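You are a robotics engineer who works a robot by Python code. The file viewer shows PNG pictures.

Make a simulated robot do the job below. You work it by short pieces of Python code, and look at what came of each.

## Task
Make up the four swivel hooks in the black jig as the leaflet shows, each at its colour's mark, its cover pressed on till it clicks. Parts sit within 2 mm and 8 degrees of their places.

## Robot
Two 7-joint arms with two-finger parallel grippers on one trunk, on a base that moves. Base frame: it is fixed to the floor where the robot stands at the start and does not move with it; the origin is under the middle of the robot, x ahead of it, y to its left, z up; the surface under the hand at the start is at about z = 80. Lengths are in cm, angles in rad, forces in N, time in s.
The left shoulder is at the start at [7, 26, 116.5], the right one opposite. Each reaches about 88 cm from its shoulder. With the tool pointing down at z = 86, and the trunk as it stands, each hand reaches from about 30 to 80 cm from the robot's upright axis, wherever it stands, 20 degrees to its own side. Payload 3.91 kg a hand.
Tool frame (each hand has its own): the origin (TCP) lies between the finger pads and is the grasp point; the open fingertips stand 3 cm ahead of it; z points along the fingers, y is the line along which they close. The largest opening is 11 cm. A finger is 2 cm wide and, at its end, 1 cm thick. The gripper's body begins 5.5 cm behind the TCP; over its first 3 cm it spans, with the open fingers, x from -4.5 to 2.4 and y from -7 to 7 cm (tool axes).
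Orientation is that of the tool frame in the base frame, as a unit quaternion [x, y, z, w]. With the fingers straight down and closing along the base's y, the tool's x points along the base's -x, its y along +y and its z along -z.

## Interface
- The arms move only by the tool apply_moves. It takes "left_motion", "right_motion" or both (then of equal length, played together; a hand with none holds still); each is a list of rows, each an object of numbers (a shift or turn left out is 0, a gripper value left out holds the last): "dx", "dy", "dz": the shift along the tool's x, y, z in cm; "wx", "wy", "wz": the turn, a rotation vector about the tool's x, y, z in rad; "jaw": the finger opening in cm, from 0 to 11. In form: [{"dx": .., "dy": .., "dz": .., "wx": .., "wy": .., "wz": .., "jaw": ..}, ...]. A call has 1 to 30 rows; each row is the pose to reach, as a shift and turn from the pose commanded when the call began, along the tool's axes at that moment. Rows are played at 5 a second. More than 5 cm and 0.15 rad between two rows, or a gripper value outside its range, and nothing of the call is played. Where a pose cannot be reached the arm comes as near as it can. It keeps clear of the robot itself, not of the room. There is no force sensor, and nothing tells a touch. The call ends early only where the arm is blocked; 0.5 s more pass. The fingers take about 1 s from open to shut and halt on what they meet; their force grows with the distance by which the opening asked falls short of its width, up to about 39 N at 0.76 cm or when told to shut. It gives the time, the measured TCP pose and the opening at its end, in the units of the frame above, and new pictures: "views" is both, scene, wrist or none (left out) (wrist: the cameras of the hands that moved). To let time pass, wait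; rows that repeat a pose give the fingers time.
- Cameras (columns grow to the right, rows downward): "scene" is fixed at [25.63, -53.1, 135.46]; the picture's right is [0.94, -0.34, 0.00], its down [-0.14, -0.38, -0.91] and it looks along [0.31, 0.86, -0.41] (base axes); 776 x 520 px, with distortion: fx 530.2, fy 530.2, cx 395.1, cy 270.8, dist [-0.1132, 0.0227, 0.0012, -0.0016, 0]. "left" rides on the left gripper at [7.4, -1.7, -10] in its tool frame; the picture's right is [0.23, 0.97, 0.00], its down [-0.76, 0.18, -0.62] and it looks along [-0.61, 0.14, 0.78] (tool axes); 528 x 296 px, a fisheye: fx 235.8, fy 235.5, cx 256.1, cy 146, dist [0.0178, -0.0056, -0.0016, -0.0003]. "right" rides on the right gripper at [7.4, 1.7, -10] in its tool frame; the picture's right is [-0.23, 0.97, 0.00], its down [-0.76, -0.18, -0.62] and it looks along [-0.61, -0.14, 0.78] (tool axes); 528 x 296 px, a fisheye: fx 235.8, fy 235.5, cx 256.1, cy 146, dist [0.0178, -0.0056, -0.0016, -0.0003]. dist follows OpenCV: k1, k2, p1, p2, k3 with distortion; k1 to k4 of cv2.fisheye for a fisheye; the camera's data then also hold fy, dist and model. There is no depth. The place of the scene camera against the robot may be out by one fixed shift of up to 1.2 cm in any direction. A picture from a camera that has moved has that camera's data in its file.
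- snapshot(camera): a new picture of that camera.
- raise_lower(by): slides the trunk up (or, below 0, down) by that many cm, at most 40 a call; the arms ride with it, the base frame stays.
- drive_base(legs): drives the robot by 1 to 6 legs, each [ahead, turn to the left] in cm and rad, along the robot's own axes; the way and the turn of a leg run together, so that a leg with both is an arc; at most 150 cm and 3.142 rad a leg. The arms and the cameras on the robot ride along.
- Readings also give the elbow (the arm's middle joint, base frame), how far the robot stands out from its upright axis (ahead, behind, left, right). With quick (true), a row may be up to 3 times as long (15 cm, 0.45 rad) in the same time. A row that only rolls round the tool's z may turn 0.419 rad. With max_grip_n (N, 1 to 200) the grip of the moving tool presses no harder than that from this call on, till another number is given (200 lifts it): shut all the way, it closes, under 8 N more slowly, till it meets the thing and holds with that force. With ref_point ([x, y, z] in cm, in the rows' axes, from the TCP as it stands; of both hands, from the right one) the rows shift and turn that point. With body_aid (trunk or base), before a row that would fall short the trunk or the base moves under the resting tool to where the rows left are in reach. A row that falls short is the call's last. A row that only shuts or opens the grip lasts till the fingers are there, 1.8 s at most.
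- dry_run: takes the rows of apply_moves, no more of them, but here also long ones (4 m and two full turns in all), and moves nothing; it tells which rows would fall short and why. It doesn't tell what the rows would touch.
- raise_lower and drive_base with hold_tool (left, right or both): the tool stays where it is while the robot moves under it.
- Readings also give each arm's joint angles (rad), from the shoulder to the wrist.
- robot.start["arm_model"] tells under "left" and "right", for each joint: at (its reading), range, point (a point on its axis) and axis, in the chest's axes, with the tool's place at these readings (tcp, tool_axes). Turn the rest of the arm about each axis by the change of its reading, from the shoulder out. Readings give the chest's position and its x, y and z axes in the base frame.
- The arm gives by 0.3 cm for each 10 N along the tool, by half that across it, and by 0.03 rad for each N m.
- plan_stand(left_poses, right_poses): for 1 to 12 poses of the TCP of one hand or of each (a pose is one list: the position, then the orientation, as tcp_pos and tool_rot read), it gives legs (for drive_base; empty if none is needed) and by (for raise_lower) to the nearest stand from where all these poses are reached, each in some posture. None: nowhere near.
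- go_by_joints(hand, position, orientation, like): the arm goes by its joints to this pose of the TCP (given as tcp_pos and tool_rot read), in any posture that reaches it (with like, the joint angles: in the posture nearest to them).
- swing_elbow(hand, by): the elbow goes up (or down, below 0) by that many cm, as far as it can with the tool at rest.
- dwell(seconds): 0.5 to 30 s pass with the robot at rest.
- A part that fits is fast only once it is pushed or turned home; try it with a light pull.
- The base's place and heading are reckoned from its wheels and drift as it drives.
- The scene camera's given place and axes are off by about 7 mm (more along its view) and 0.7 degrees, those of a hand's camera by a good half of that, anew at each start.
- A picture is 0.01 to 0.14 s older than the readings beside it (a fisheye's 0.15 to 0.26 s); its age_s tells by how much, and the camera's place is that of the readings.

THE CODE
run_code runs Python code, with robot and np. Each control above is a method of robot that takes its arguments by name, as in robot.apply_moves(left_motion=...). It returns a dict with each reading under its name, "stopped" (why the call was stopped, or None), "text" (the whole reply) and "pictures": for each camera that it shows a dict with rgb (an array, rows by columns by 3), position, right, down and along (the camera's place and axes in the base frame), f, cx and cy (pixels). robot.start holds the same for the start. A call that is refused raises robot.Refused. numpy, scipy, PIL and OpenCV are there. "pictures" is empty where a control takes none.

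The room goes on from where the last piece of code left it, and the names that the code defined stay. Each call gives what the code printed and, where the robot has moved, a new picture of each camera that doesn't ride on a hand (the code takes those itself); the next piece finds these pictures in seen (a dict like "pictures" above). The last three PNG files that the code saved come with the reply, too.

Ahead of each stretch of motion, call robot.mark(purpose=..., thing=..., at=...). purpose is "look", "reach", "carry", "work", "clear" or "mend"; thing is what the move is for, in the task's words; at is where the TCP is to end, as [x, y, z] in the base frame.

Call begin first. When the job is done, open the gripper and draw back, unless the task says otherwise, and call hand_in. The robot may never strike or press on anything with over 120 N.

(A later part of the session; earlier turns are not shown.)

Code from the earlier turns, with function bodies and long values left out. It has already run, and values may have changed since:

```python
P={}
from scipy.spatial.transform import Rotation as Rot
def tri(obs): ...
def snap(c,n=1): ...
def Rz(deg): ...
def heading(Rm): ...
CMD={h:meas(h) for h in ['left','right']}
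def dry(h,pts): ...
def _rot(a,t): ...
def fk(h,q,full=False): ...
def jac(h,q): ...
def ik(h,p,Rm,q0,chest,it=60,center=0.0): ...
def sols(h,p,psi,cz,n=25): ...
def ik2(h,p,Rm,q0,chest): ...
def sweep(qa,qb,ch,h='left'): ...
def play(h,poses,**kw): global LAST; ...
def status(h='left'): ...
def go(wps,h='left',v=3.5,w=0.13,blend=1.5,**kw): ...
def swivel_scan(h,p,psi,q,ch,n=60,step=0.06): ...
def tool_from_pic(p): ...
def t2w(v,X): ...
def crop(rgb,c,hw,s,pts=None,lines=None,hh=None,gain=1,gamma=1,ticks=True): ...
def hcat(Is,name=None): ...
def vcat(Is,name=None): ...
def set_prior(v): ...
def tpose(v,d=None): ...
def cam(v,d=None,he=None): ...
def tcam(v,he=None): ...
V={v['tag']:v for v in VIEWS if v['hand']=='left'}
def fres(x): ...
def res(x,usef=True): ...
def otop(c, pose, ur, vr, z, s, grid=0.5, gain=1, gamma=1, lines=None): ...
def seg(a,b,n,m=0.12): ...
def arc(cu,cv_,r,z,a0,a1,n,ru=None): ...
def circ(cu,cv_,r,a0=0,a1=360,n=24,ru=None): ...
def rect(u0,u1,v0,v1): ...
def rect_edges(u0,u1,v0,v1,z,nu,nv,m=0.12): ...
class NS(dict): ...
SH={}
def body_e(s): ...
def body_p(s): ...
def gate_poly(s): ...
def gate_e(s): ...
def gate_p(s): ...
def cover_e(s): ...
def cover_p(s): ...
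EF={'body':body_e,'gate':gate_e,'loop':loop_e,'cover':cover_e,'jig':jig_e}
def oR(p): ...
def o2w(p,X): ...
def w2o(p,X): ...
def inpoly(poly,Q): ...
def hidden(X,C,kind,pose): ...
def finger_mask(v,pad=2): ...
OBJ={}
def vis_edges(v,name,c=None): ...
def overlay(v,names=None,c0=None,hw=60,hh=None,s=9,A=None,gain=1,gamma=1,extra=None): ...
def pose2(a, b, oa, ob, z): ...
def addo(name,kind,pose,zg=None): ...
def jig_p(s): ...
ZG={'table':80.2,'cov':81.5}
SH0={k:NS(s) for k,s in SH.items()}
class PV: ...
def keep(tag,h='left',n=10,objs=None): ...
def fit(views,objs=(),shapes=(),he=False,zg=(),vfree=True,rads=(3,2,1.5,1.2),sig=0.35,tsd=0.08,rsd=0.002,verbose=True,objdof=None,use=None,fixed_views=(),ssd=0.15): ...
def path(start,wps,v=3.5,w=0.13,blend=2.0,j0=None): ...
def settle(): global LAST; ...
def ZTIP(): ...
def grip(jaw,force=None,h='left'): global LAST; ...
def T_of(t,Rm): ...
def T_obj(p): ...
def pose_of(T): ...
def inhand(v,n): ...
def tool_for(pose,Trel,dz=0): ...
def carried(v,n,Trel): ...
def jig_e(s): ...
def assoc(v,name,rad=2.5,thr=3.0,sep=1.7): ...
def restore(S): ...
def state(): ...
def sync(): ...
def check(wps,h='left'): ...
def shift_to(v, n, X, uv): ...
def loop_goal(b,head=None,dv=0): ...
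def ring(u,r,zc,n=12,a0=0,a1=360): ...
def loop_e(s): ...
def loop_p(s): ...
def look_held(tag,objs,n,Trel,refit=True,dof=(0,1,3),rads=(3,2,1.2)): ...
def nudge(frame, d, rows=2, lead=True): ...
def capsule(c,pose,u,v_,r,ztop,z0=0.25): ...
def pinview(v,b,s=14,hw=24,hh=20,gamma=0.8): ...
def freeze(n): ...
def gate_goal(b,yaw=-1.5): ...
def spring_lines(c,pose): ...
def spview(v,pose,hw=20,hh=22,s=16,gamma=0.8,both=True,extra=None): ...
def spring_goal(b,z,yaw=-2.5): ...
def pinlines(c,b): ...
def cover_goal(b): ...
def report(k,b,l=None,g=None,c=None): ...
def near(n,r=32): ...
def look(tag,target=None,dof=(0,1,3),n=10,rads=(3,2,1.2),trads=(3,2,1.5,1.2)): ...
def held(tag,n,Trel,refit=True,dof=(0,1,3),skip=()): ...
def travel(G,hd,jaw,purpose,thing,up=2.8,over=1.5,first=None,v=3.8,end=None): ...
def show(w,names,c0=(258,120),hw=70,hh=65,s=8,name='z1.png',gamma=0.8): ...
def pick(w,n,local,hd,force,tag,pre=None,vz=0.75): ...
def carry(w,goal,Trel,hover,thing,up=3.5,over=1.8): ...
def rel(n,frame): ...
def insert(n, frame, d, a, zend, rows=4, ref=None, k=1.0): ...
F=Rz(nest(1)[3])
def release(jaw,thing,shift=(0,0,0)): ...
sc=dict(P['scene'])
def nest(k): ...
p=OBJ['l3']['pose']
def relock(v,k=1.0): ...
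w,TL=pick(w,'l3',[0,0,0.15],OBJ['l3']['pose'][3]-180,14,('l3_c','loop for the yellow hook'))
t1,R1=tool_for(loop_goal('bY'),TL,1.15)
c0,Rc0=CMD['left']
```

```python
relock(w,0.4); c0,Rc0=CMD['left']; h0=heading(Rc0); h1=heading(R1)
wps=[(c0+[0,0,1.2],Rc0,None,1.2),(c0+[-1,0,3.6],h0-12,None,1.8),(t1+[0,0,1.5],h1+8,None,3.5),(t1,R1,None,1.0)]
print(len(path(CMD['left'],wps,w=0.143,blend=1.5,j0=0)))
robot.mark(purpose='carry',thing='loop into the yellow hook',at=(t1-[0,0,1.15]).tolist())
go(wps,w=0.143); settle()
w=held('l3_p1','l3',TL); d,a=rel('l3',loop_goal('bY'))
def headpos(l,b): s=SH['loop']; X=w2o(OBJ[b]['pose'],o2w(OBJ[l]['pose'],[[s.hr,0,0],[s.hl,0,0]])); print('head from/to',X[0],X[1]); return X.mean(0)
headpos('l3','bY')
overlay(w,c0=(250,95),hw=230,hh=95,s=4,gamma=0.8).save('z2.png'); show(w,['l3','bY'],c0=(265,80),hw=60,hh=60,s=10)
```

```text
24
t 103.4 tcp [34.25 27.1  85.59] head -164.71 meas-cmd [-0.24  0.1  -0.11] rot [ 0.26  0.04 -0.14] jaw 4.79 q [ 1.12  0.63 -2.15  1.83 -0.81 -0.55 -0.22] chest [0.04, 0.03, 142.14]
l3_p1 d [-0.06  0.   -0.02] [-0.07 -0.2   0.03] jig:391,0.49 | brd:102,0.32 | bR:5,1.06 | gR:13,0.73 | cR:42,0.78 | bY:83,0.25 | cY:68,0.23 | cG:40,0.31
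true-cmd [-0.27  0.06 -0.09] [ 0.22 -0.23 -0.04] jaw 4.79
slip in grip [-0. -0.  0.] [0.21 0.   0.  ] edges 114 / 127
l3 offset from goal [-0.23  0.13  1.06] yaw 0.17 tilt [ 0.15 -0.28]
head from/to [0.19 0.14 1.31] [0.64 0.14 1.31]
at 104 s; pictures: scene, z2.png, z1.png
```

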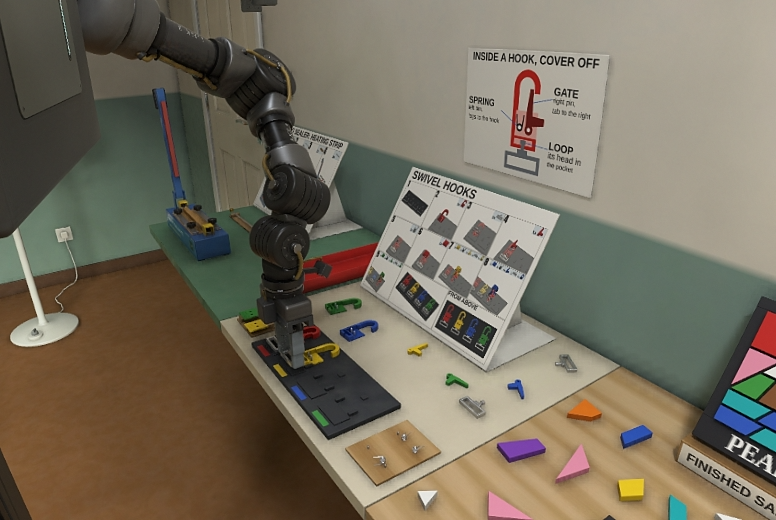

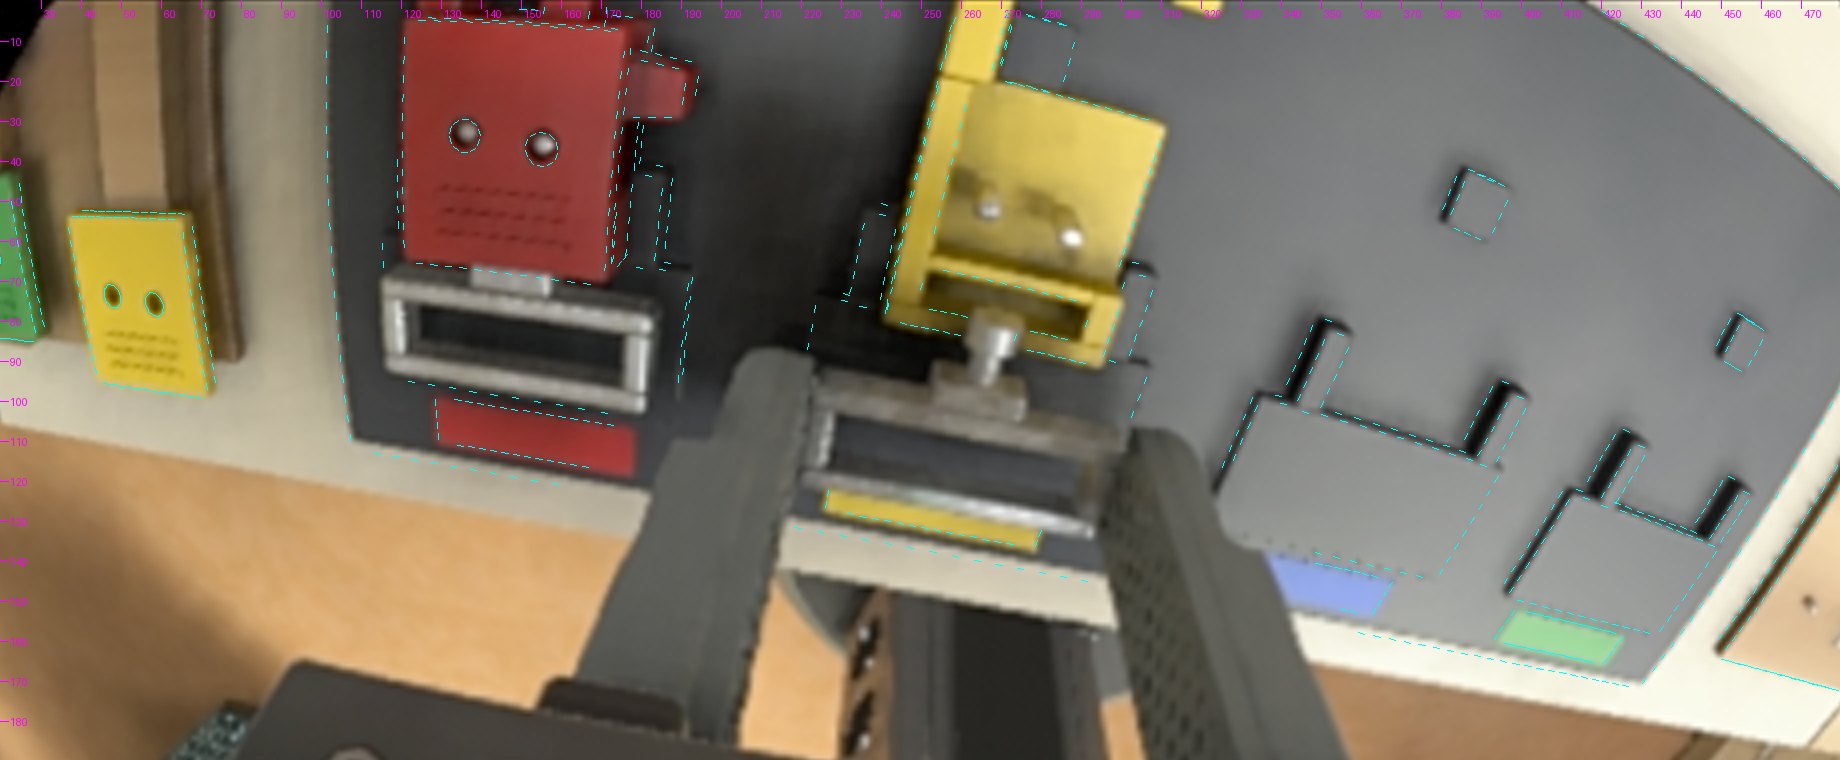

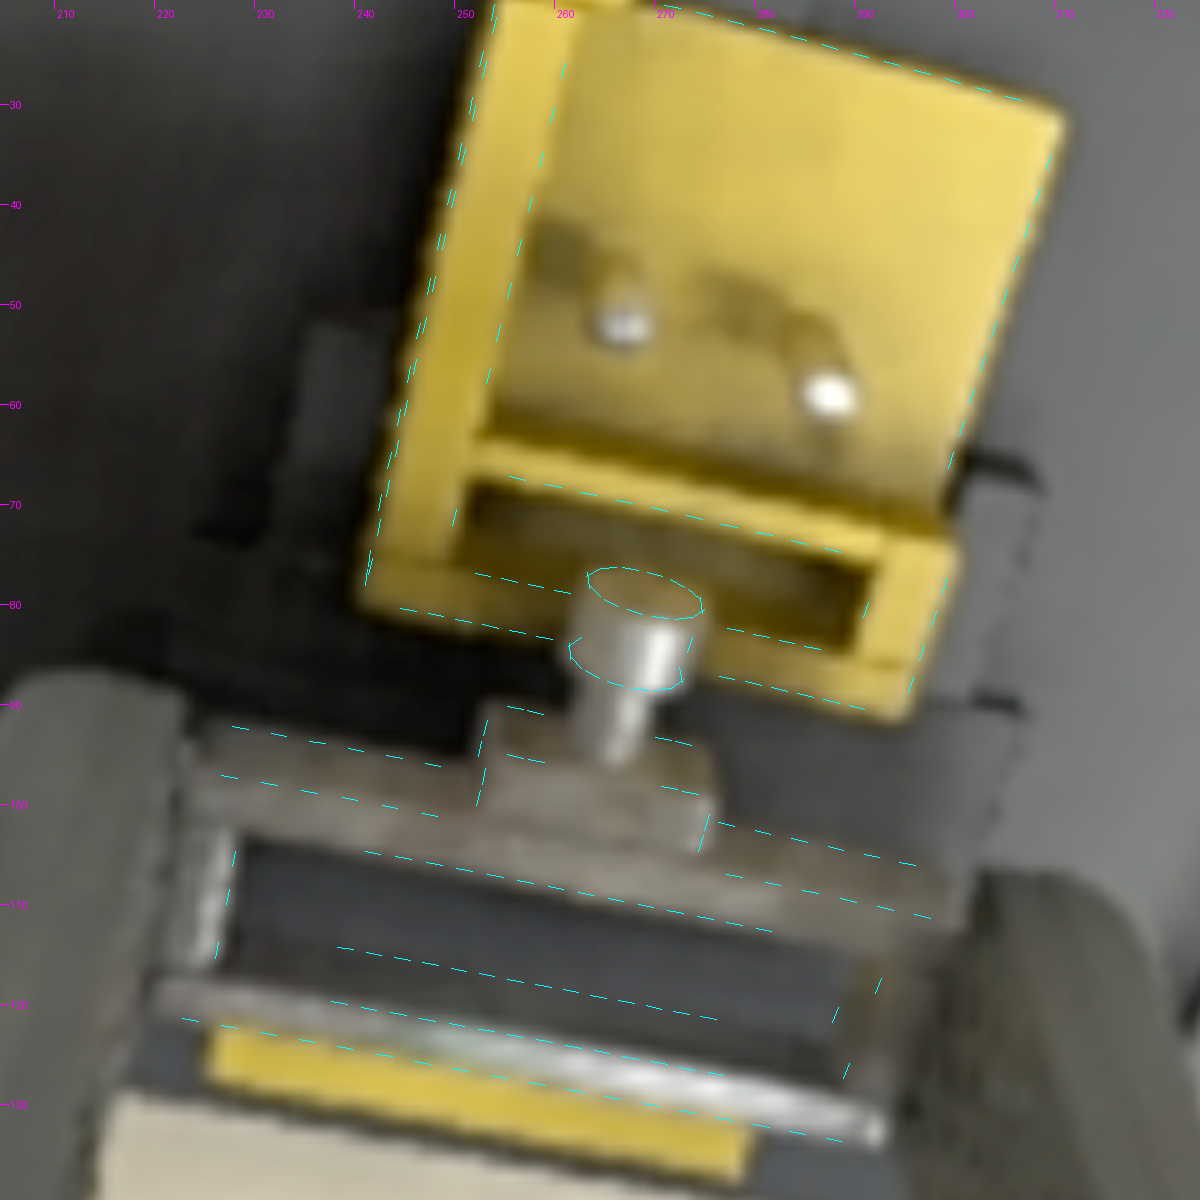

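```python
_body_e0=body_e
def body_e2(s): return np.vstack([_body_e0(s),seg((s.p2,-s.W,s.H),(s.p2,s.wl,s.H),10),seg((s.Lb,-s.W,0),(s.Lb,s.si,0),12)])
EF['body']=body_e2
bYn=[n for n in V['bY_r']['objs'] if n.startswith('bY')]; print(bYn,V['l3_p1']['objs'],V['l3_p1']['occ'])
S_=state()
vs=[V[t] for t in ['start','bodyR_h2','bodyR_g','bodyR_p1','l1_h','s1_h','gR_h','bY_h','R_done','bY_r','l3_h','l3_p1']]
allo=sorted({n for v in vs for n in v['objs'] if OBJ[n]['kind']!='loop'})
od={n:[0,1,2,3] for n in allo if OBJ[n]['zg'] is None}
fit(vs,objs=allo,objdof=od,shapes=['body','gate','cover','jig','board'],he=True,zg=['table','cov','floor'],rads=(2,1.5,1.2,1.2),use=allo,verbose=1,tsd=0.07)
for n in ['jig','bY','bR','cR','gR']: print(n,OBJ[n]['pose'],S_[1][n])
overlay(w,c0=(250,95),hw=230,hh=95,s=4,gamma=0.8).save('z2.png')
```

```text
['bY'] ['jig', 'brd', 'bR', 'gR', 'cR', 'bY', 'bG', 'bB', 'gY', 'gG', 'cY', 'cB', 'cG'] ['l1', 'l3']
start d [ 0.    0.02 -0.02] [ 0.08 -0.   -0.03] bR0:82,0.22 | bB:85,0.31 | bG:129,0.21 | bY_10:132,0.32 | gR_1:58,0.17 | cR_4:92,0.25 | cB:80,0.30 | jig:315,0.20 | brd:59,0.14
bodyR_h2 d [-0.09 -0.02 -0.03] [ 0.02 -0.    0.04] bR2:184,0.19 | bB:98,0.15 | bG:69,0.20 | bY_10:100,0.13 | gR_1:86,0.20 | gY:83,0.19 | cR_4:62,0.12 | cB:85,0.21 | jig:17,0.22
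bodyR_g d [ 0.04  0.04 -0.02] [ 0.03  0.06 -0.02] bR2:176,0.22 | bB:67,0.16 | bG:26,0.28 | bY_10:68,0.14 | gR_1:85,0.19 | gY:39,0.17 | cR_4:79,0.15 | cB:80,0.22 | jig:51,0.15
bodyR_p1 d [-0.01 -0.02 -0.  ] [-0.   -0.1   0.03] jig:384,0.20 | cR_4:47,0.25 | cB:83,0.28 | cY:65,0.13 | cG:69,0.16
l1_h d [ 0.01 -0.05 -0.02] [-0.01 -0.02 -0.02] jig:235,0.20 | gR_1:43,0.22 | gY:31,0.12
s1_h d [-0.05  0.01  0.  ] [ 0.14 -0.11 -0.01] jig:503,0.20 | brd:65,0.19
gR_h d [0.03 0.01 0.08] [-0.09  0.04  0.03] jig:86,0.10 | gR_1:64,0.24 | bB:149,0.13 | bG:91,0.11 | gG:87,0.15
bY_h d [-0.05  0.03  0.04] [-0.03  0.   -0.06] jig:14,0.58 | bG:75,0.15 | bB:181,0.15 | gY:29,0.23 | bY_11:187,0.22
R_done d [0.08 0.02 0.01] [-0.07 -0.04  0.04] jig:340,0.25 | bR:84,0.36 | gR:22,0.22 | cR:82,0.36 | cB:80,0.30 | cY:68,0.13 | cG:70,0.16
bY_r d [ 0.04  0.01 -0.01] [-0.11 -0.04 -0.01] jig:441,0.23 | brd:36,0.09 | bR:14,1.00 | cR:41,0.21 | cY:70,0.08 | cB:62,0.14 | cG:69,0.10 | bY:173,0.23
l3_h d [ 0.02 -0.04 -0.  ] [-0.03  0.02  0.02] bG:157,0.12 | bB:103,0.21 | gY:42,0.11 | gG:70,0.21
l3_p1 d [-0.02 -0.01 -0.03] [-0.07 -0.14  0.03] jig:389,0.38 | brd:102,0.17 | gR:13,0.40 | cR:46,0.34 | bY:91,0.21 | cY:68,0.16 | cG:36,0.16
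HE [-0.22  -0.148  0.216] [-0.085 -0.277  0.14 ] sd [0.031 0.018 0.237 0.038 0.048 0.073] {'w': 0.979, 'z': 2.875, 'g': 0.12}
{'table': (80.208, 0.238), 'cov': (81.791, 0.238), 'floor': (81.446, 0.239)}
body {'W': 1.684, 'H': 1.078, 'Hf': 0.273, 'tw': 0.322, 'p1': 0.973, 'p2': 1.171, 'wl': 1.263, 'wr': 1.263, 'sl': 0.294, 'Lb': 3.781, 'si': 1.028, 'uc': 6.044, 'ru': 1.708, 'ri': 1.036, 'ut': 5.616, 'Hh': 1.05}
gate {'H': 0.733, 'ro': 0.52, 'rh': 0.231, 'L': 3.976, 'wt': 0.224, 'l1': 0.49, 'r1': 0.346, 'ta': 0.368, 'tb': 0.631, 'tc': 1.297, 'td': 1.399, 'tv': 1.874}
cover {'W': 1.69, 'L': 3.757, 'T': 0.292, 'u1': 2.079, 'v1': 0.638, 'u2': 1.981, 'v2': -0.593, 'r': 0.247}
jig {'T': 0.943, 'u0': -4.843, 'u1': 8.418, 'v0': 4.034, 'v1': -26.849, 'pit': 7.602, 'ri': 1.775, 'ro': 2.264, 'ra': -0.029, 'rb': 1.51, 'rH': 0.601, 'sa': 3.809, 'sb': 4.801, 'sw': 0.487, 'sH': 0.304, 'pa': -0.106, 'pb': -2.858, 'pw': 2.772, 'pH': 0.273, 'sv': 0.404, 'ma': -4.324, 'mb': -3.34, 'mw': 1.992}
board {'a': 5.479, 'b': 4.145, 'T': 0.432}
jig [33.79 34.7  81.15 15.32  0.    0.  ] [33.77 34.69 81.16 15.28  0.    0.  ]
bY [35.82 27.32 81.15 15.34  0.    0.  ] [35.81 27.35 81.16 15.28  0.    0.  ]
bR [33.8  34.64 81.15 16.32  0.    0.  ] [33.79 34.67 81.16 16.06  0.    0.  ]
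cR [33.79 34.65 82.6  15.81  0.    0.  ] [33.74 34.64 82.67 15.68  0.    0.  ]
gR [35.85 34.64 81.45 13.16  0.    0.  ] [35.83 34.61 81.44 13.75  0.    0.  ]
at 104 s; pictures: z2.png
```

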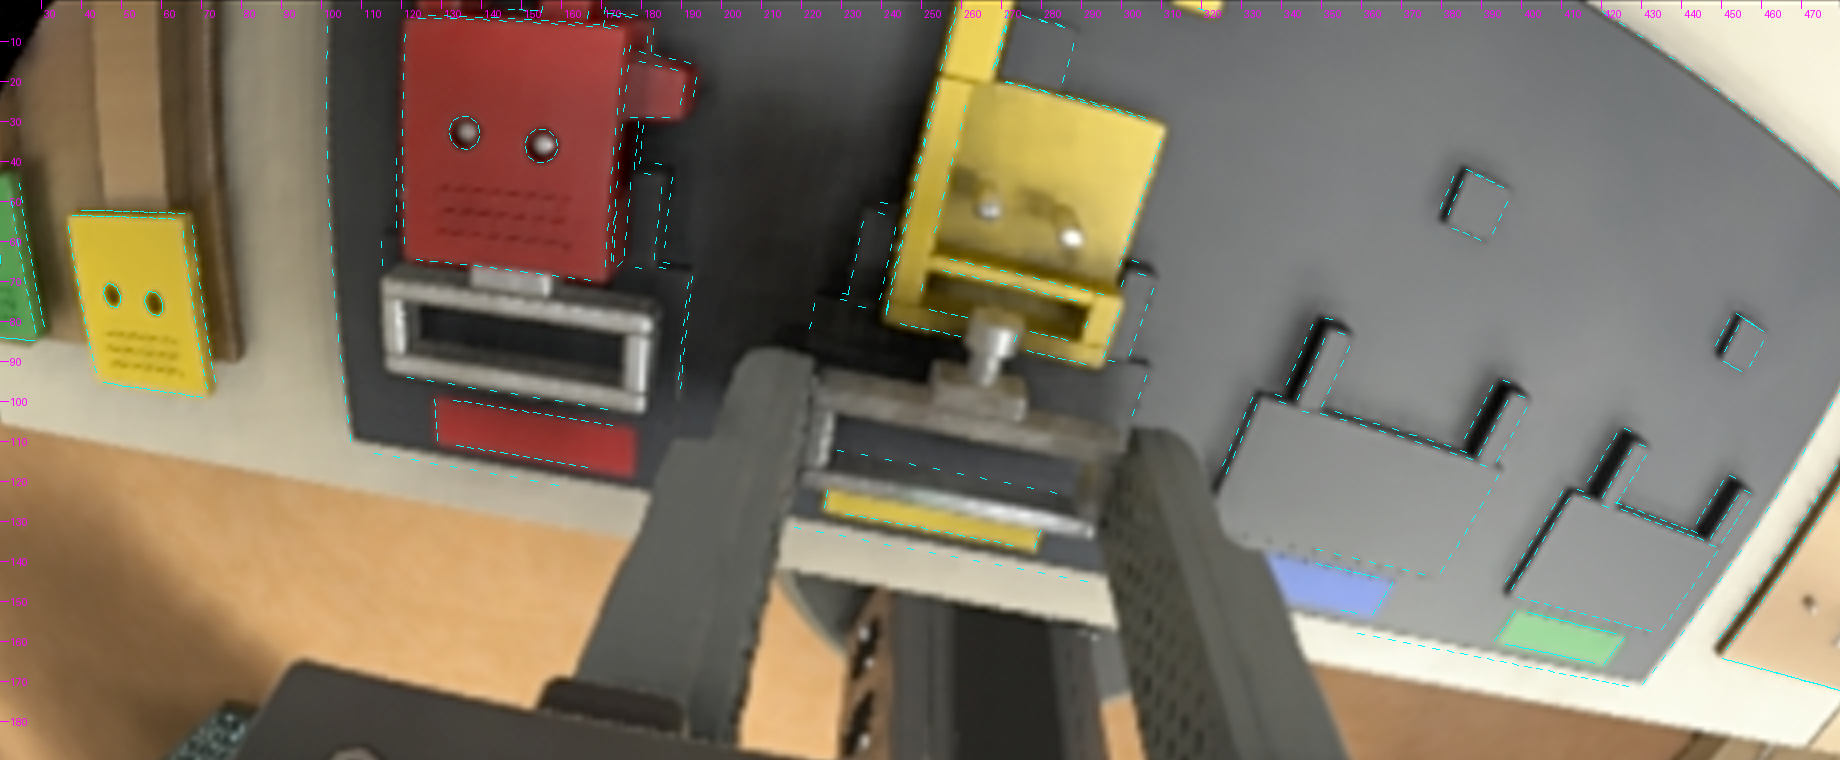

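```python
SH['jig']['u0']=-4.6; SH0['jig']['u0']=-4.6
fit([V['l3_p1'],V['s1_h'],V['bodyR_p1']],shapes=[('jig',['u0'])],rads=(1.5,1.2),use=['jig','brd','cY','bY'],verbose=1)
sync(); zt=ZG['table']; zb=zt+SH['board'].T
vc=V['l3_c']; ln=[n for n in vc['objs'] if n.startswith('l3')][0]
fit([vc],objs=[ln],rads=(1.5,1.2),tsd=0.12,verbose=0); TL=inhand(vc,ln); print(TL[:3,3])
carried(w,'l3',TL); w['objs'].append('l3'); fit([w],objs=['l3'],objdof={'l3':[0,1,3]},rads=(1.5,1.2),vfree=False,use=['l3'],verbose=0); w['objs'].remove('l3')
TL=inhand(w,'l3')
def loop_off(l,b):
    s=SH['body']; X=headpos(l,b); d=X-[(s.tw+s.p1)/2,0,0.28]; a=(OBJ[l]['pose'][3]-OBJ[b]['pose'][3]+180)%360-180; print('head offset',d,'yaw %.2f'%a); return d,a,o2w(OBJ[b]['pose'],X)
d,a,X=loop_off('l3','bY')
insert('l3',OBJ['bY']['pose'],d,0,0.75,rows=2,ref=X)
w=held('l3_p2','l3',TL); d,a,X=loop_off('l3','bY'); show(w,['l3','bY'],c0=(265,85),hw=50,hh=45,s=12)
```

```text
l3_p1 d [-0.02 -0.01 -0.03] [-0.07 -0.13  0.03] jig:426,0.33 | brd:102,0.17 | bY:91,0.22 | cY:68,0.16
s1_h d [-0.05  0.01  0.  ] [ 0.14 -0.13 -0.02] jig:538,0.21 | brd:65,0.18
bodyR_p1 d [-0.01 -0.02 -0.  ] [ 0.03 -0.13  0.04] jig:406,0.22 | cY:65,0.11
jig {'T': 0.943, 'u0': -4.665, 'u1': 8.418, 'v0': 4.034, 'v1': -26.849, 'pit': 7.602, 'ri': 1.775, 'ro': 2.264, 'ra': -0.029, 'rb': 1.51, 'rH': 0.601, 'sa': 3.809, 'sb': 4.801, 'sw': 0.487, 'sH': 0.304, 'pa': -0.106, 'pb': -2.858, 'pw': 2.772, 'pH': 0.273, 'sv': 0.404, 'ma': -4.324, 'mb': -3.34, 'mw': 1.992}
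[-0.18  0.01  3.15]
head from/to [0.2  0.14 1.3 ] [0.66 0.14 1.31]
head offset [-0.22  0.14  1.03] yaw 0.09
t 104.6 tcp [34.73 27.05 85.38] head -164.71 meas-cmd [-0.01  0.13 -0.04] rot [ 0.27 -0.08 -0.14] jaw 4.79 q [ 1.12  0.63 -2.15  1.81 -0.8  -0.54 -0.22] chest [0.04, 0.04, 142.14]
l3_p2 d [-0.05  0.02  0.06] [-0.02 -0.13 -0.  ] jig:437,0.35 | brd:103,0.15 | bR:10,0.95 | gR:20,0.48 | cR:46,0.27 | bY:111,0.22 | cY:68,0.12 | cG:31,0.26
true-cmd [-0.15  0.03 -0.05] [ 0.23 -0.18 -0.02] jaw 4.79
slip in grip [-0.   -0.01  0.  ] [0.18 0.   0.  ] edges 113 / 127
head from/to [ 0.49 -0.04  1.08] [ 0.95 -0.04  1.08]
head offset [ 0.07 -0.04  0.8 ] yaw 0.30
at 105 s; pictures: scene, z1.png
```

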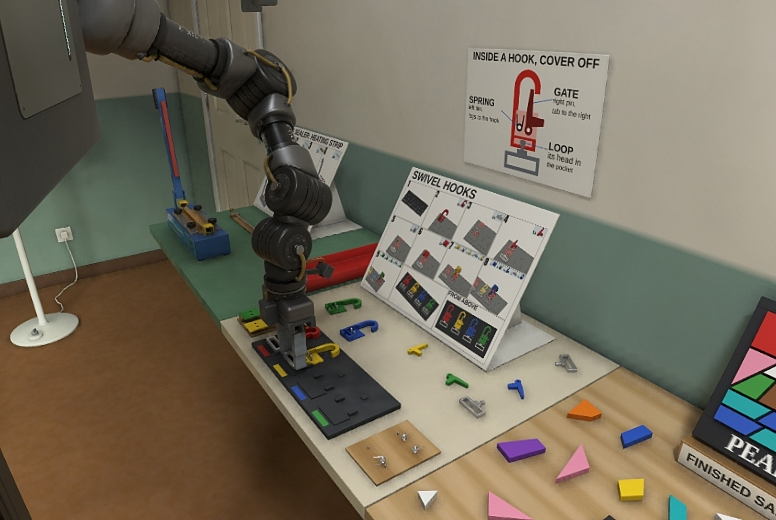

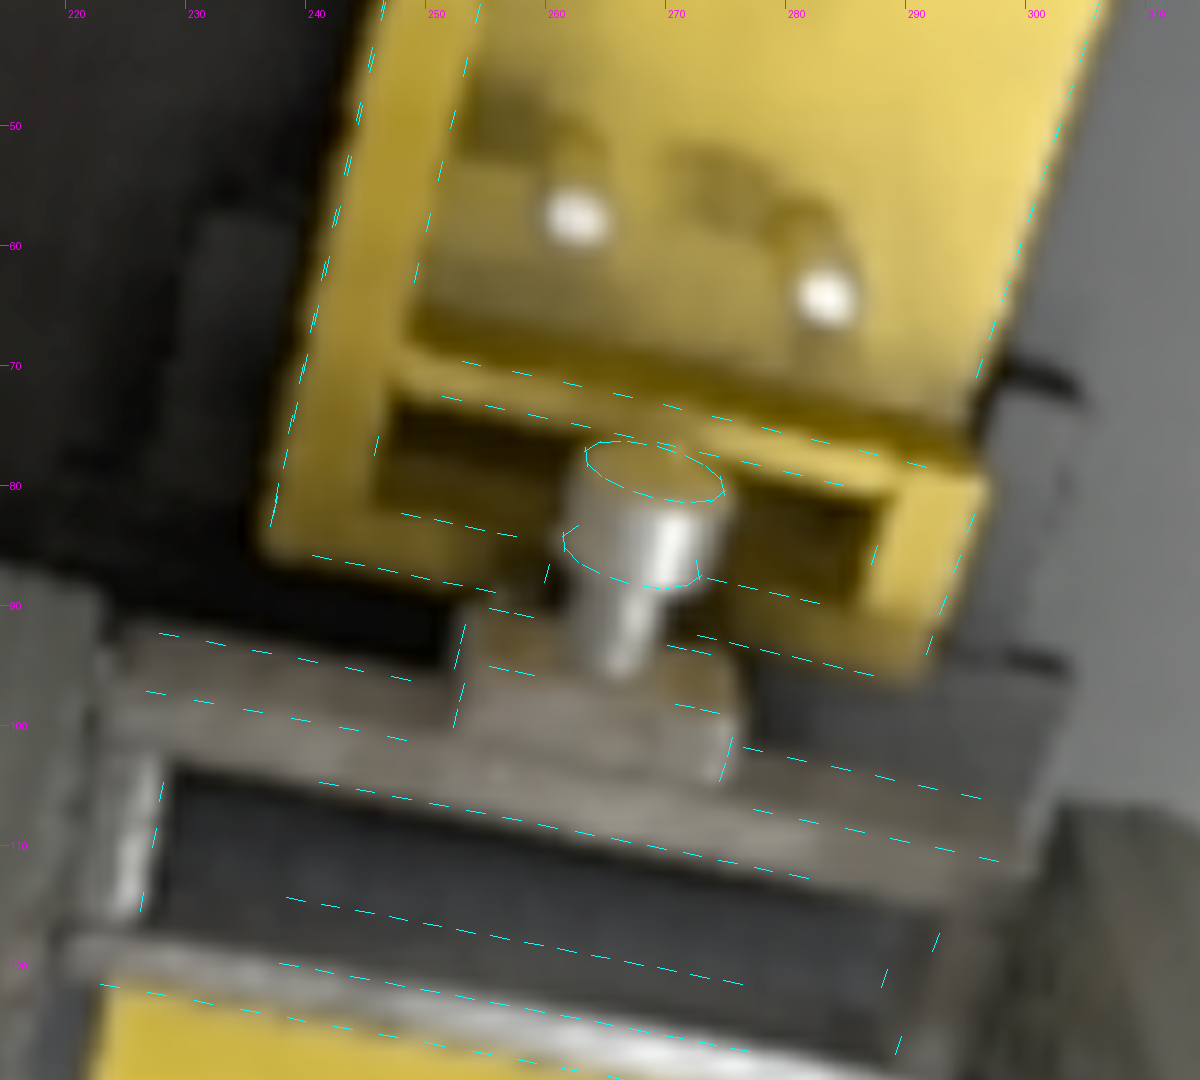

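```python
insert('l3',OBJ['bY']['pose'],d*[0.6,0.5,1],0,0.0,rows=3,ref=X)
w=held('l3_p3','l3',TL); d,a,X=loop_off('l3','bY'); show(w,['l3','bY'],c0=(265,90),hw=50,hh=45,s=12)
```

```text
t 106.1 tcp [34.41 26.9  84.48] head -164.60 meas-cmd [-0.29 -0.03 -0.14] rot [ 0.26  0.04 -0.03] jaw 4.79 q [ 1.1   0.62 -2.15  1.79 -0.78 -0.54 -0.24] chest [0.03, 0.05, 142.14]
l3_p3 d [0.03 0.03 0.06] [-0.07 -0.13 -0.02] jig:453,0.36 | brd:100,0.09 | bR:8,0.44 | gR:18,0.16 | cR:58,0.36 | bY:114,0.21 | cY:68,0.10 | cG:21,0.25
true-cmd [-0.2   0.01 -0.07] [ 0.2  -0.16 -0.03] jaw 4.79
slip in grip [ 0. -0. -0.] [0.13 0.   0.  ] edges 93 / 100
head from/to [ 0.4  -0.03  0.26] [ 0.86 -0.03  0.26]
head offset [-0.02 -0.03 -0.02] yaw 0.24
at 107 s; pictures: scene, z1.png
```

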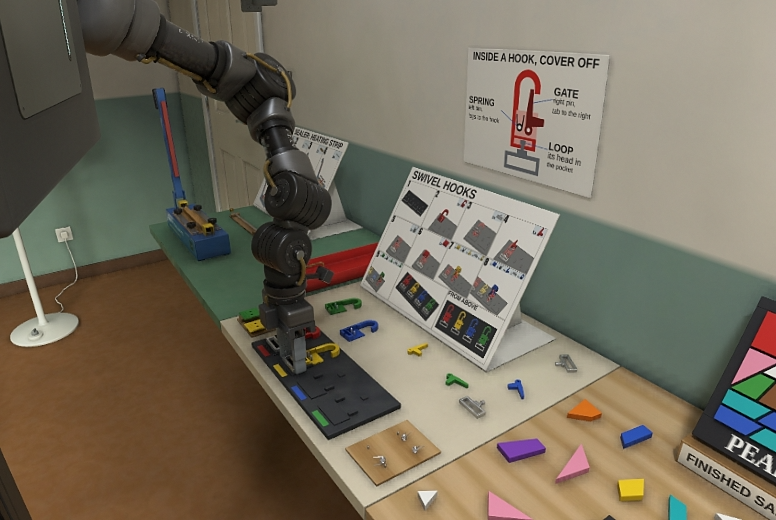

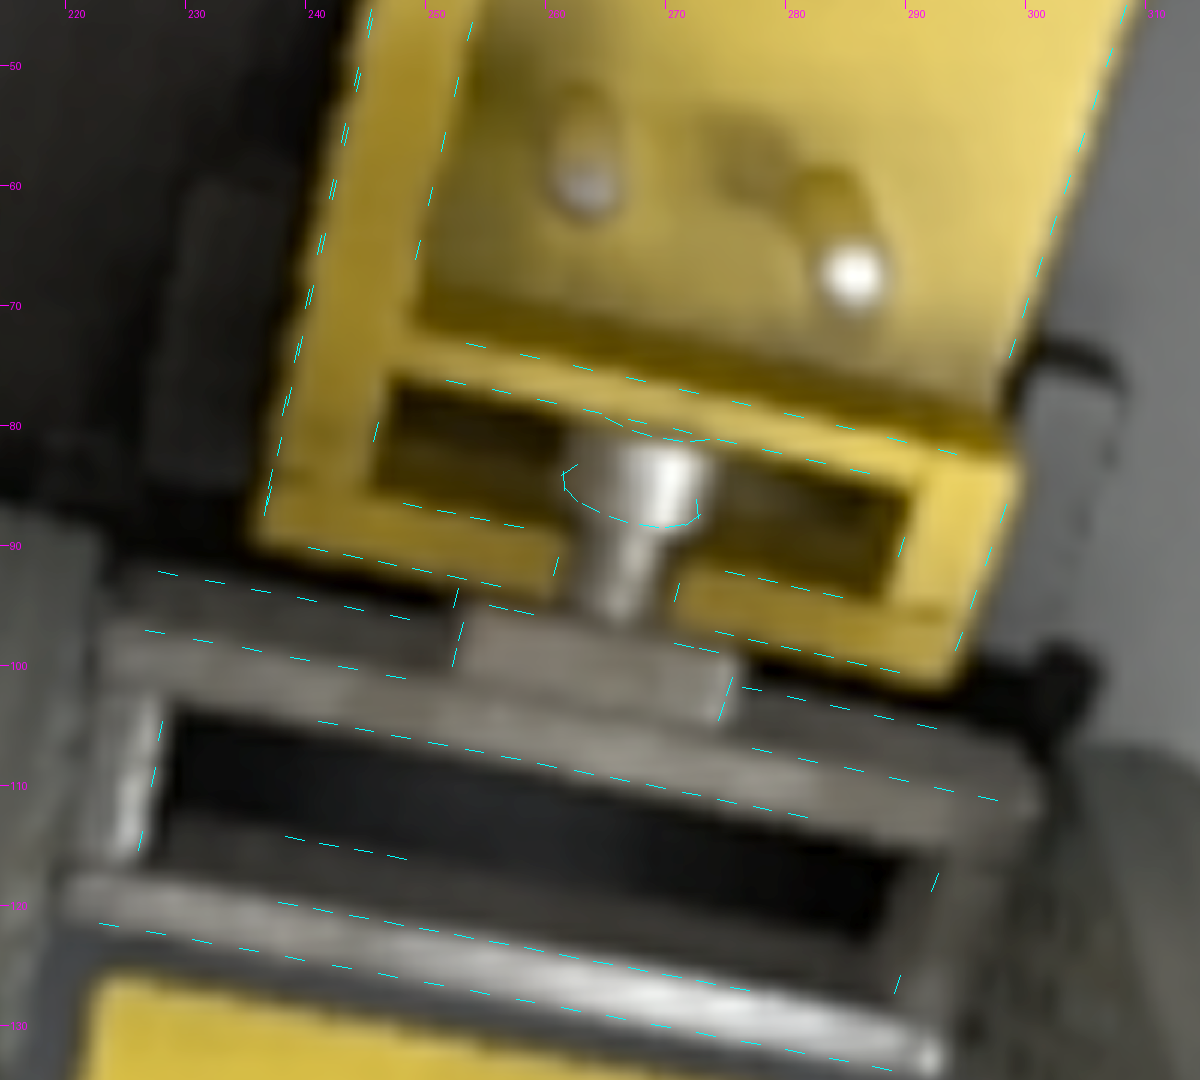

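```python
def travel_turn(G,h1,jaw,purpose,thing,up=2.8,over=1.6,first=None,end=None,h0=None):
    # like travel, but through a stated (unwrapped) heading, for half turns
    c0,Rc0=CMD['left']; h0=heading(Rc0) if h0 is None else h0; G=np.array(G,float); sg=np.sign(h1-h0); wps=[]
    A=c0+[0,0,up]; Bp=G+[0,0,over]
    wps=[(c0+[0,0,first or 1.4],Rc0,None,1.0 if first else 1.4),(A+(Bp-A)*0.04,h0+sg*8,None,1.8),((A+Bp)/2,(h0+h1)/2,jaw,3.8),(Bp,h1-sg*7,None,3.8),(G,h1,None,1.2)]
    if not check(wps): return False
    robot.mark(purpose=purpose,thing=thing,at=list(map(float,G if end is None else end)))
    ok=go(wps,w=0.143); settle(); return ok
robot.mark(purpose='clear',thing='loop in the yellow hook',at=CMD['left'][0].tolist())
grip(5.7); OBJ['l3']['pose'][4:]=0
relock(w,0.5); p=OBJ['gY']['pose']
if travel_turn(o2w(p,[2.5,0.04,ZTIP()+1.4]),p[3]-1,2.2,'reach','yellow gate',up=2.8,over=2.0):
    w=look('gY_h','gY'); show(w,['gY'],c0=(260,95),hw=60,hh=50,s=10)
    Sx=snap('scene',6); crop(Sx['rgb'],(305,347),45,14,hh=30,gamma=0.8).save('z2.png')
```

```text
t 107.4 tcp [34.43 26.91 84.46] head -164.71 meas-cmd [-0.27 -0.02 -0.16] rot [ 0.26  0.04 -0.14] jaw 5.65 q [ 1.1   0.62 -2.15  1.79 -0.78 -0.54 -0.24] chest [0.03, 0.04, 142.14]
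t 113.7 tcp [58.3  26.25 84.49] head 13.67 meas-cmd [-0.09  0.07  0.01] rot [ 0.09  0.24 -0.1 ] jaw 2.36 q [ 1.    0.25 -1.43  0.56 -1.09 -0.27  2.02] chest [0.11, 0.03, 141.85]
gY_h d [-0.02 -0.01 -0.04] [ 0.04  0.07 -0.02] bG:127,0.17 | bB:184,0.17 | gG:89,0.23
true-cmd [-0.04  0.01 -0.01] [ 0.09  0.34 -0.11] jaw 2.66
gY [55.98 25.5  80.21 15.04  0.    0.  ] moved [-0.01 -0.    0.  ] 0.27 edges 64 / 88
at 114 s; pictures: scene, z1.png, z2.png
```

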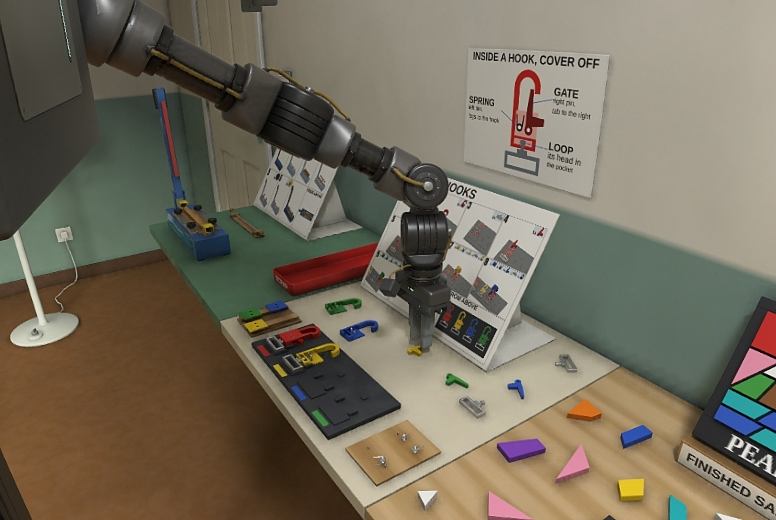

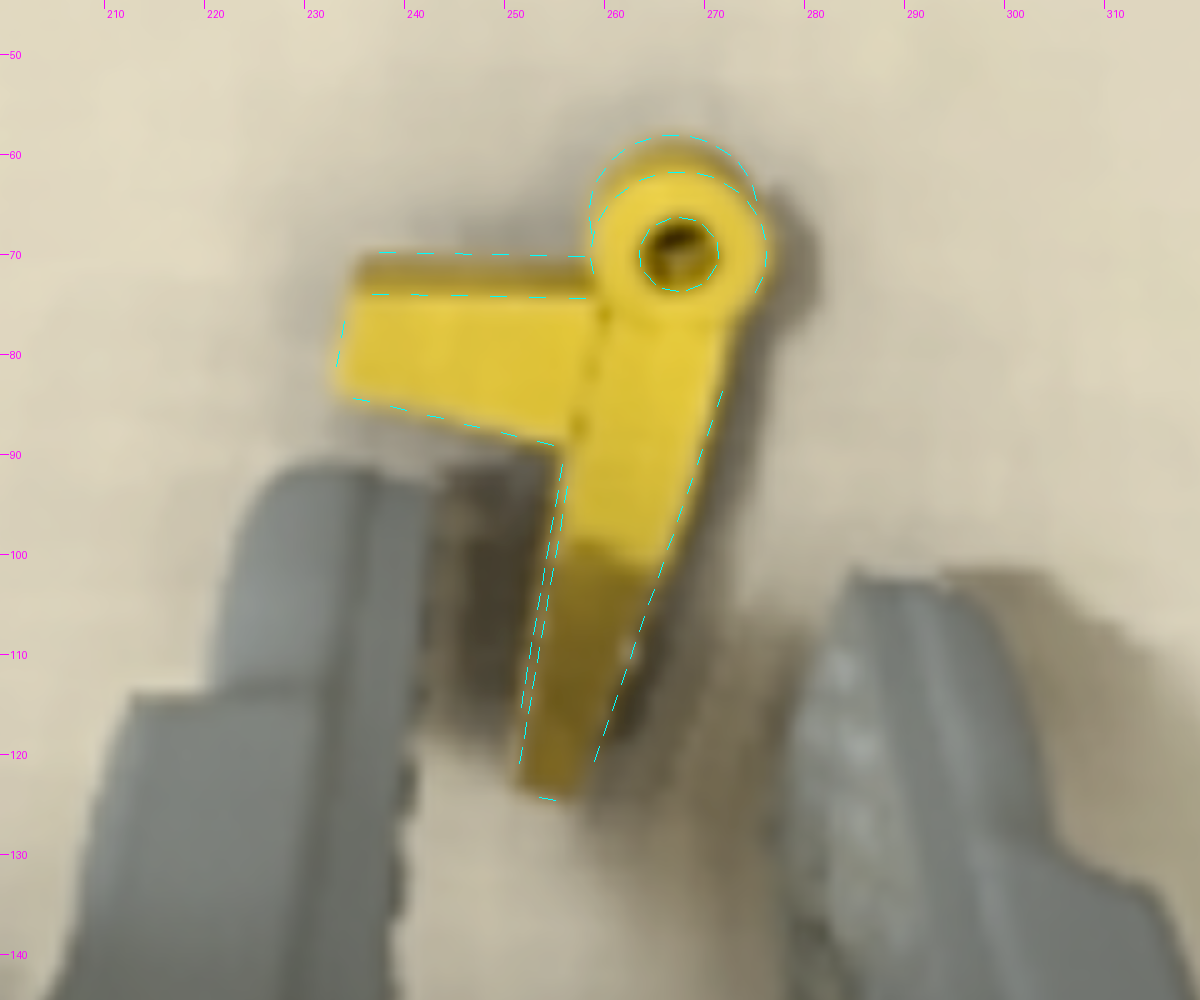

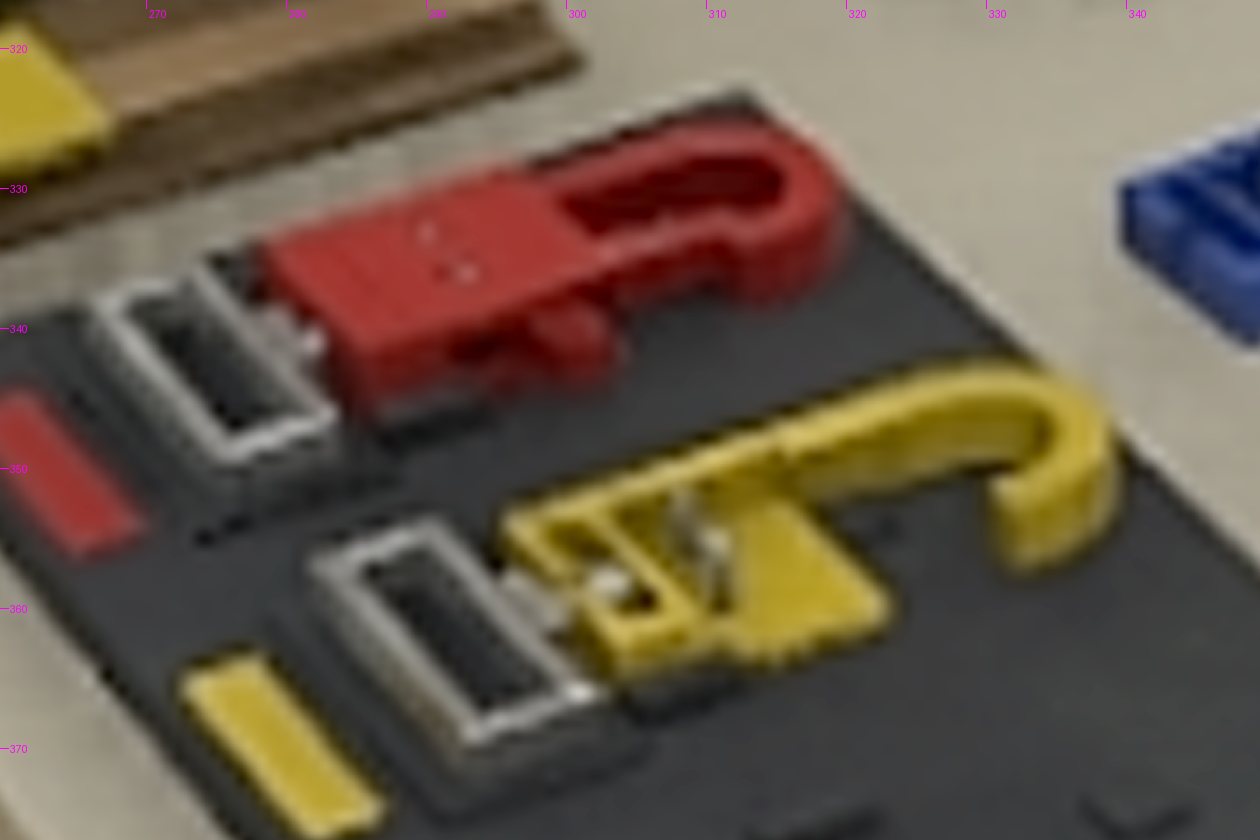

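```python
def descend(w,frame,local,hd,thing,vz=0.55,k=0.7):
    relock(w,k); G=o2w(frame,[local[0],local[1],local[2]+ZTIP()]); dz=CMD['left'][0][2]-G[2]
    robot.mark(purpose='reach',thing=thing,at=G.tolist())
    go([(G+[0,0,dz*0.7],hd,None,vz*0.8),(G,hd,None,vz)],blend=1); settle()
def close_on(frame,want,have,force,k=0.9,dead=0.035):
    c0,Rc0=CMD['left']; e=np.array(want,float)-have; e[np.abs(e)<dead]=0; c1=c0+Rz(frame[3])@(e*k)
    play('left',([(c1,Rc0,None)] if np.any(e) else [])+[(c1,Rc0,0.0)],max_grip_n=force); status(); settle()
descend(w,OBJ['gY']['pose'],[2.54,0.05,0.2],OBJ['gY']['pose'][3]-0.5,'yellow gate')
w=look('gY_g','gY'); have=w2o(OBJ['gY']['pose'],tpose(w)[0]); print('tcp in gate',have)
show(w,['gY'],c0=(260,95),hw=60,hh=50,s=10)
```

```text
t 115.6 tcp [58.31 26.44 83.36] head 14.59 meas-cmd [-0.11  0.23  0.08] rot [ 0.03 -0.23  0.05] jaw 2.22 q [ 0.99  0.23 -1.43  0.5  -1.06 -0.26  2.  ] chest [0.1, 0.05, 141.85]
gY_g d [ 0.04 -0.08 -0.01] [-0.03  0.08  0.01] bG:105,0.24 | bB:184,0.16 | gG:89,0.20
true-cmd [-0.09  0.09  0.06] [-0.02 -0.1   0.12] jaw 2.22
gY [55.98 25.5  80.21 14.99  0.    0.  ] moved [ 0.   -0.01  0.  ] -0.05 edges 61 / 84
tcp in gate [2.48 0.16 3.14]
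at 116 s; pictures: scene, z1.png
```

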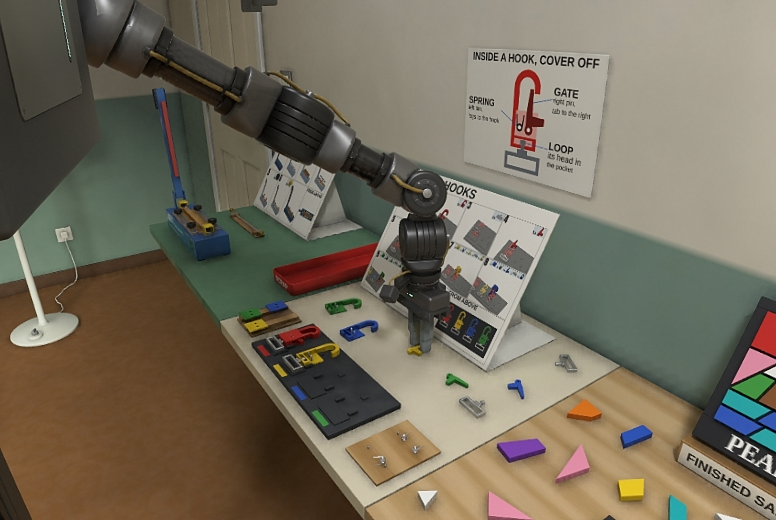

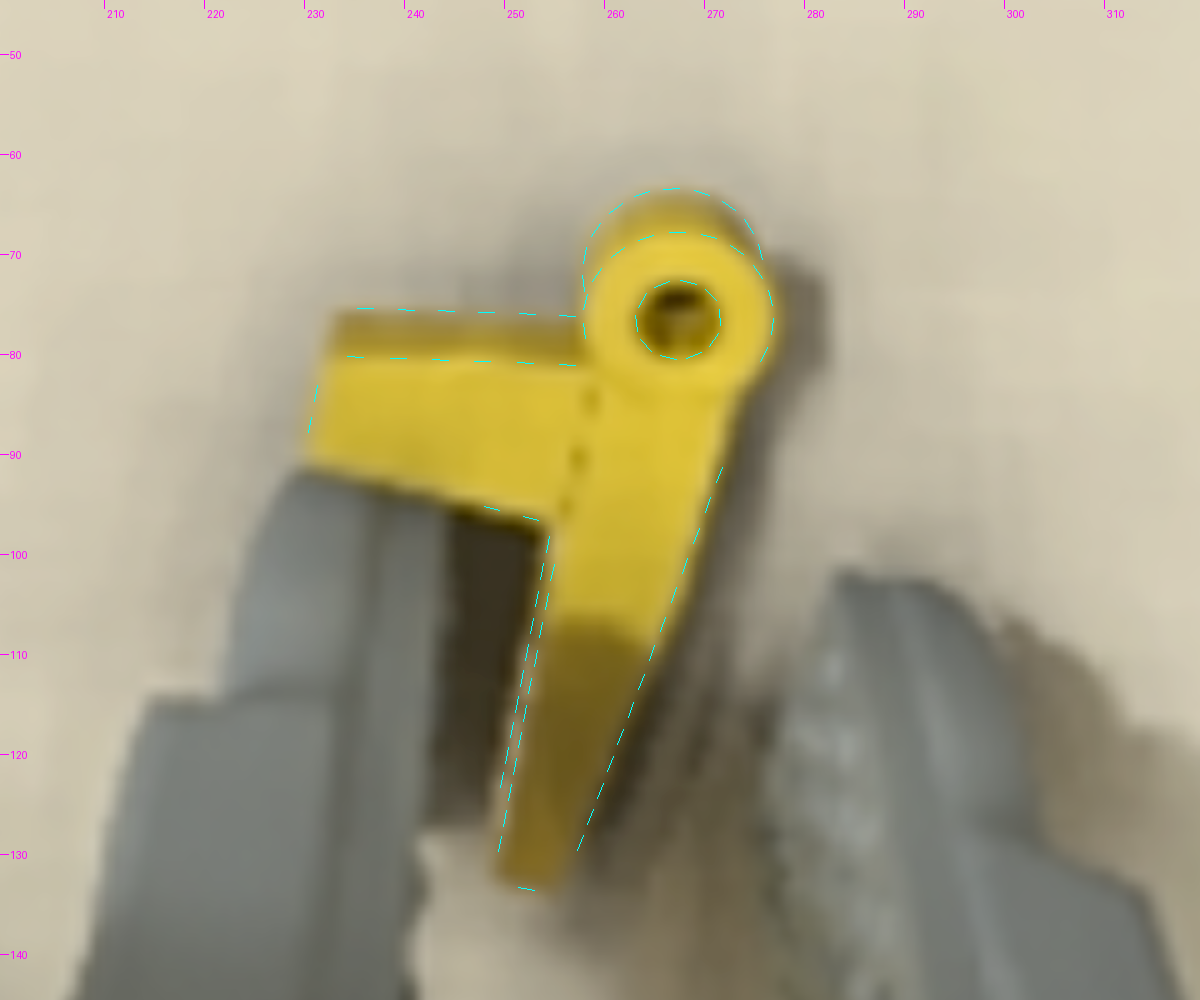

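```python
import inspect
robot.mark(purpose='reach',thing='yellow gate',at=CMD['left'][0].tolist())
close_on(OBJ['gY']['pose'],[2.5,0.07,have[2]],have,18)
w=look('gY_c','gY'); TG=inhand(w,'gY'); print('tcp in gate',w2o(OBJ['gY']['pose'],tpose(w)[0]), heading(tpose(w)[1])-OBJ['gY']['pose'][3]); print(TG)
```

```text
t 117.6 tcp [58.44 26.27 83.22] head 14.59 meas-cmd [ 0.    0.14 -0.06] rot [ 0.01 -0.11  0.05] jaw 0.67 q [ 0.99  0.22 -1.44  0.48 -1.05 -0.25  1.98] chest [0.1, 0.02, 141.85]
gY_c d [-0.01  0.02  0.05] [-0.04  0.08  0.02] bG:105,0.27 | bB:182,0.15 | gG:89,0.17
true-cmd [-0.01  0.1  -0.01] [-0.08 -0.04  0.15] jaw 0.64
gY [56.   25.52 80.21 14.7   0.    0.  ] moved [0.03 0.02 0.  ] -0.29 edges 46 / 50
tcp in gate [2.52 0.07 3.07] -0.009211196439245839
[[-1.    0.   -0.    2.53]
 [ 0.    1.   -0.   -0.07]
 [ 0.   -0.   -1.    3.07]
 [ 0.    0.    0.    1.  ]]
at 118 s; pictures: scene
```

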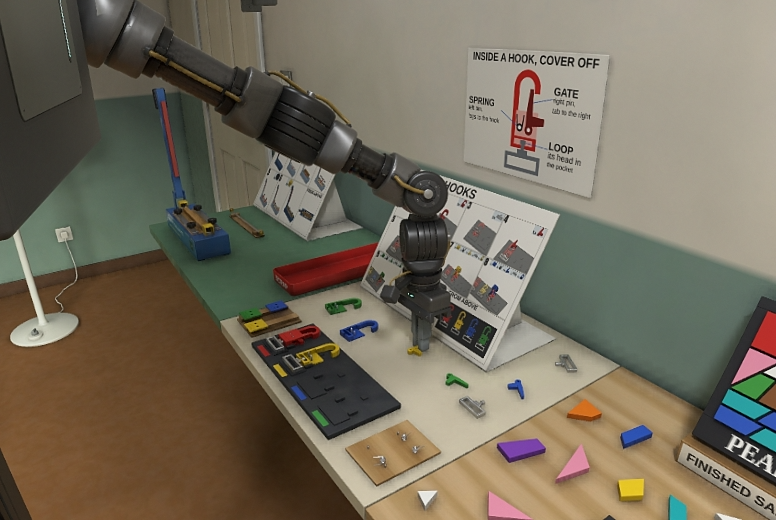

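```python
print(OBJ['bY']['pose'])
goal=gate_goal('bY'); print(goal)
ok=carry(w,goal,TG,1.4,'yellow gate',up=3.6,over=1.8)
w=held('gY_h','gY',TG); 
goal=gate_goal('bY'); d,a=rel('gY',goal)
show(w,['gY','bY'],c0=(258,130),hw=75,hh=65,s=7)
```

```text
[35.82 27.32 81.15 15.34  0.    0.  ]
[37.9  27.28 81.42 13.84  0.    0.  ]
t 120.4 tcp [40.27 27.94 85.78] head 13.67 meas-cmd [-0.07 -0.01 -0.11] rot [-0.03  0.02 -0.17] jaw 0.64 q [ 0.77  0.69 -1.39  1.61 -1.2  -0.61  2.56] chest [0.11, -0.04, 141.99]
gY_h d [ 0.04 -0.03  0.04] [-0.04  0.04  0.03] jig:351,0.37 | brd:26,0.11 | bR:83,0.37 | gR:40,0.24 | cR:62,0.21 | bY:98,0.21 | bG:21,0.19 | cY:80,0.12 | cB:58,0.17 | cG:71,0.18
true-cmd [-0.01  0.   -0.02] [-0.04  0.07 -0.1 ] jaw 0.64
slip in grip [-0.  0. -0.] [0.08 0.   0.  ] edges 46 / 50
gY offset from goal [-0.01  0.01  1.38] yaw -0.02 tilt [-0.03  0.07]
at 121 s; pictures: scene, z1.png
```

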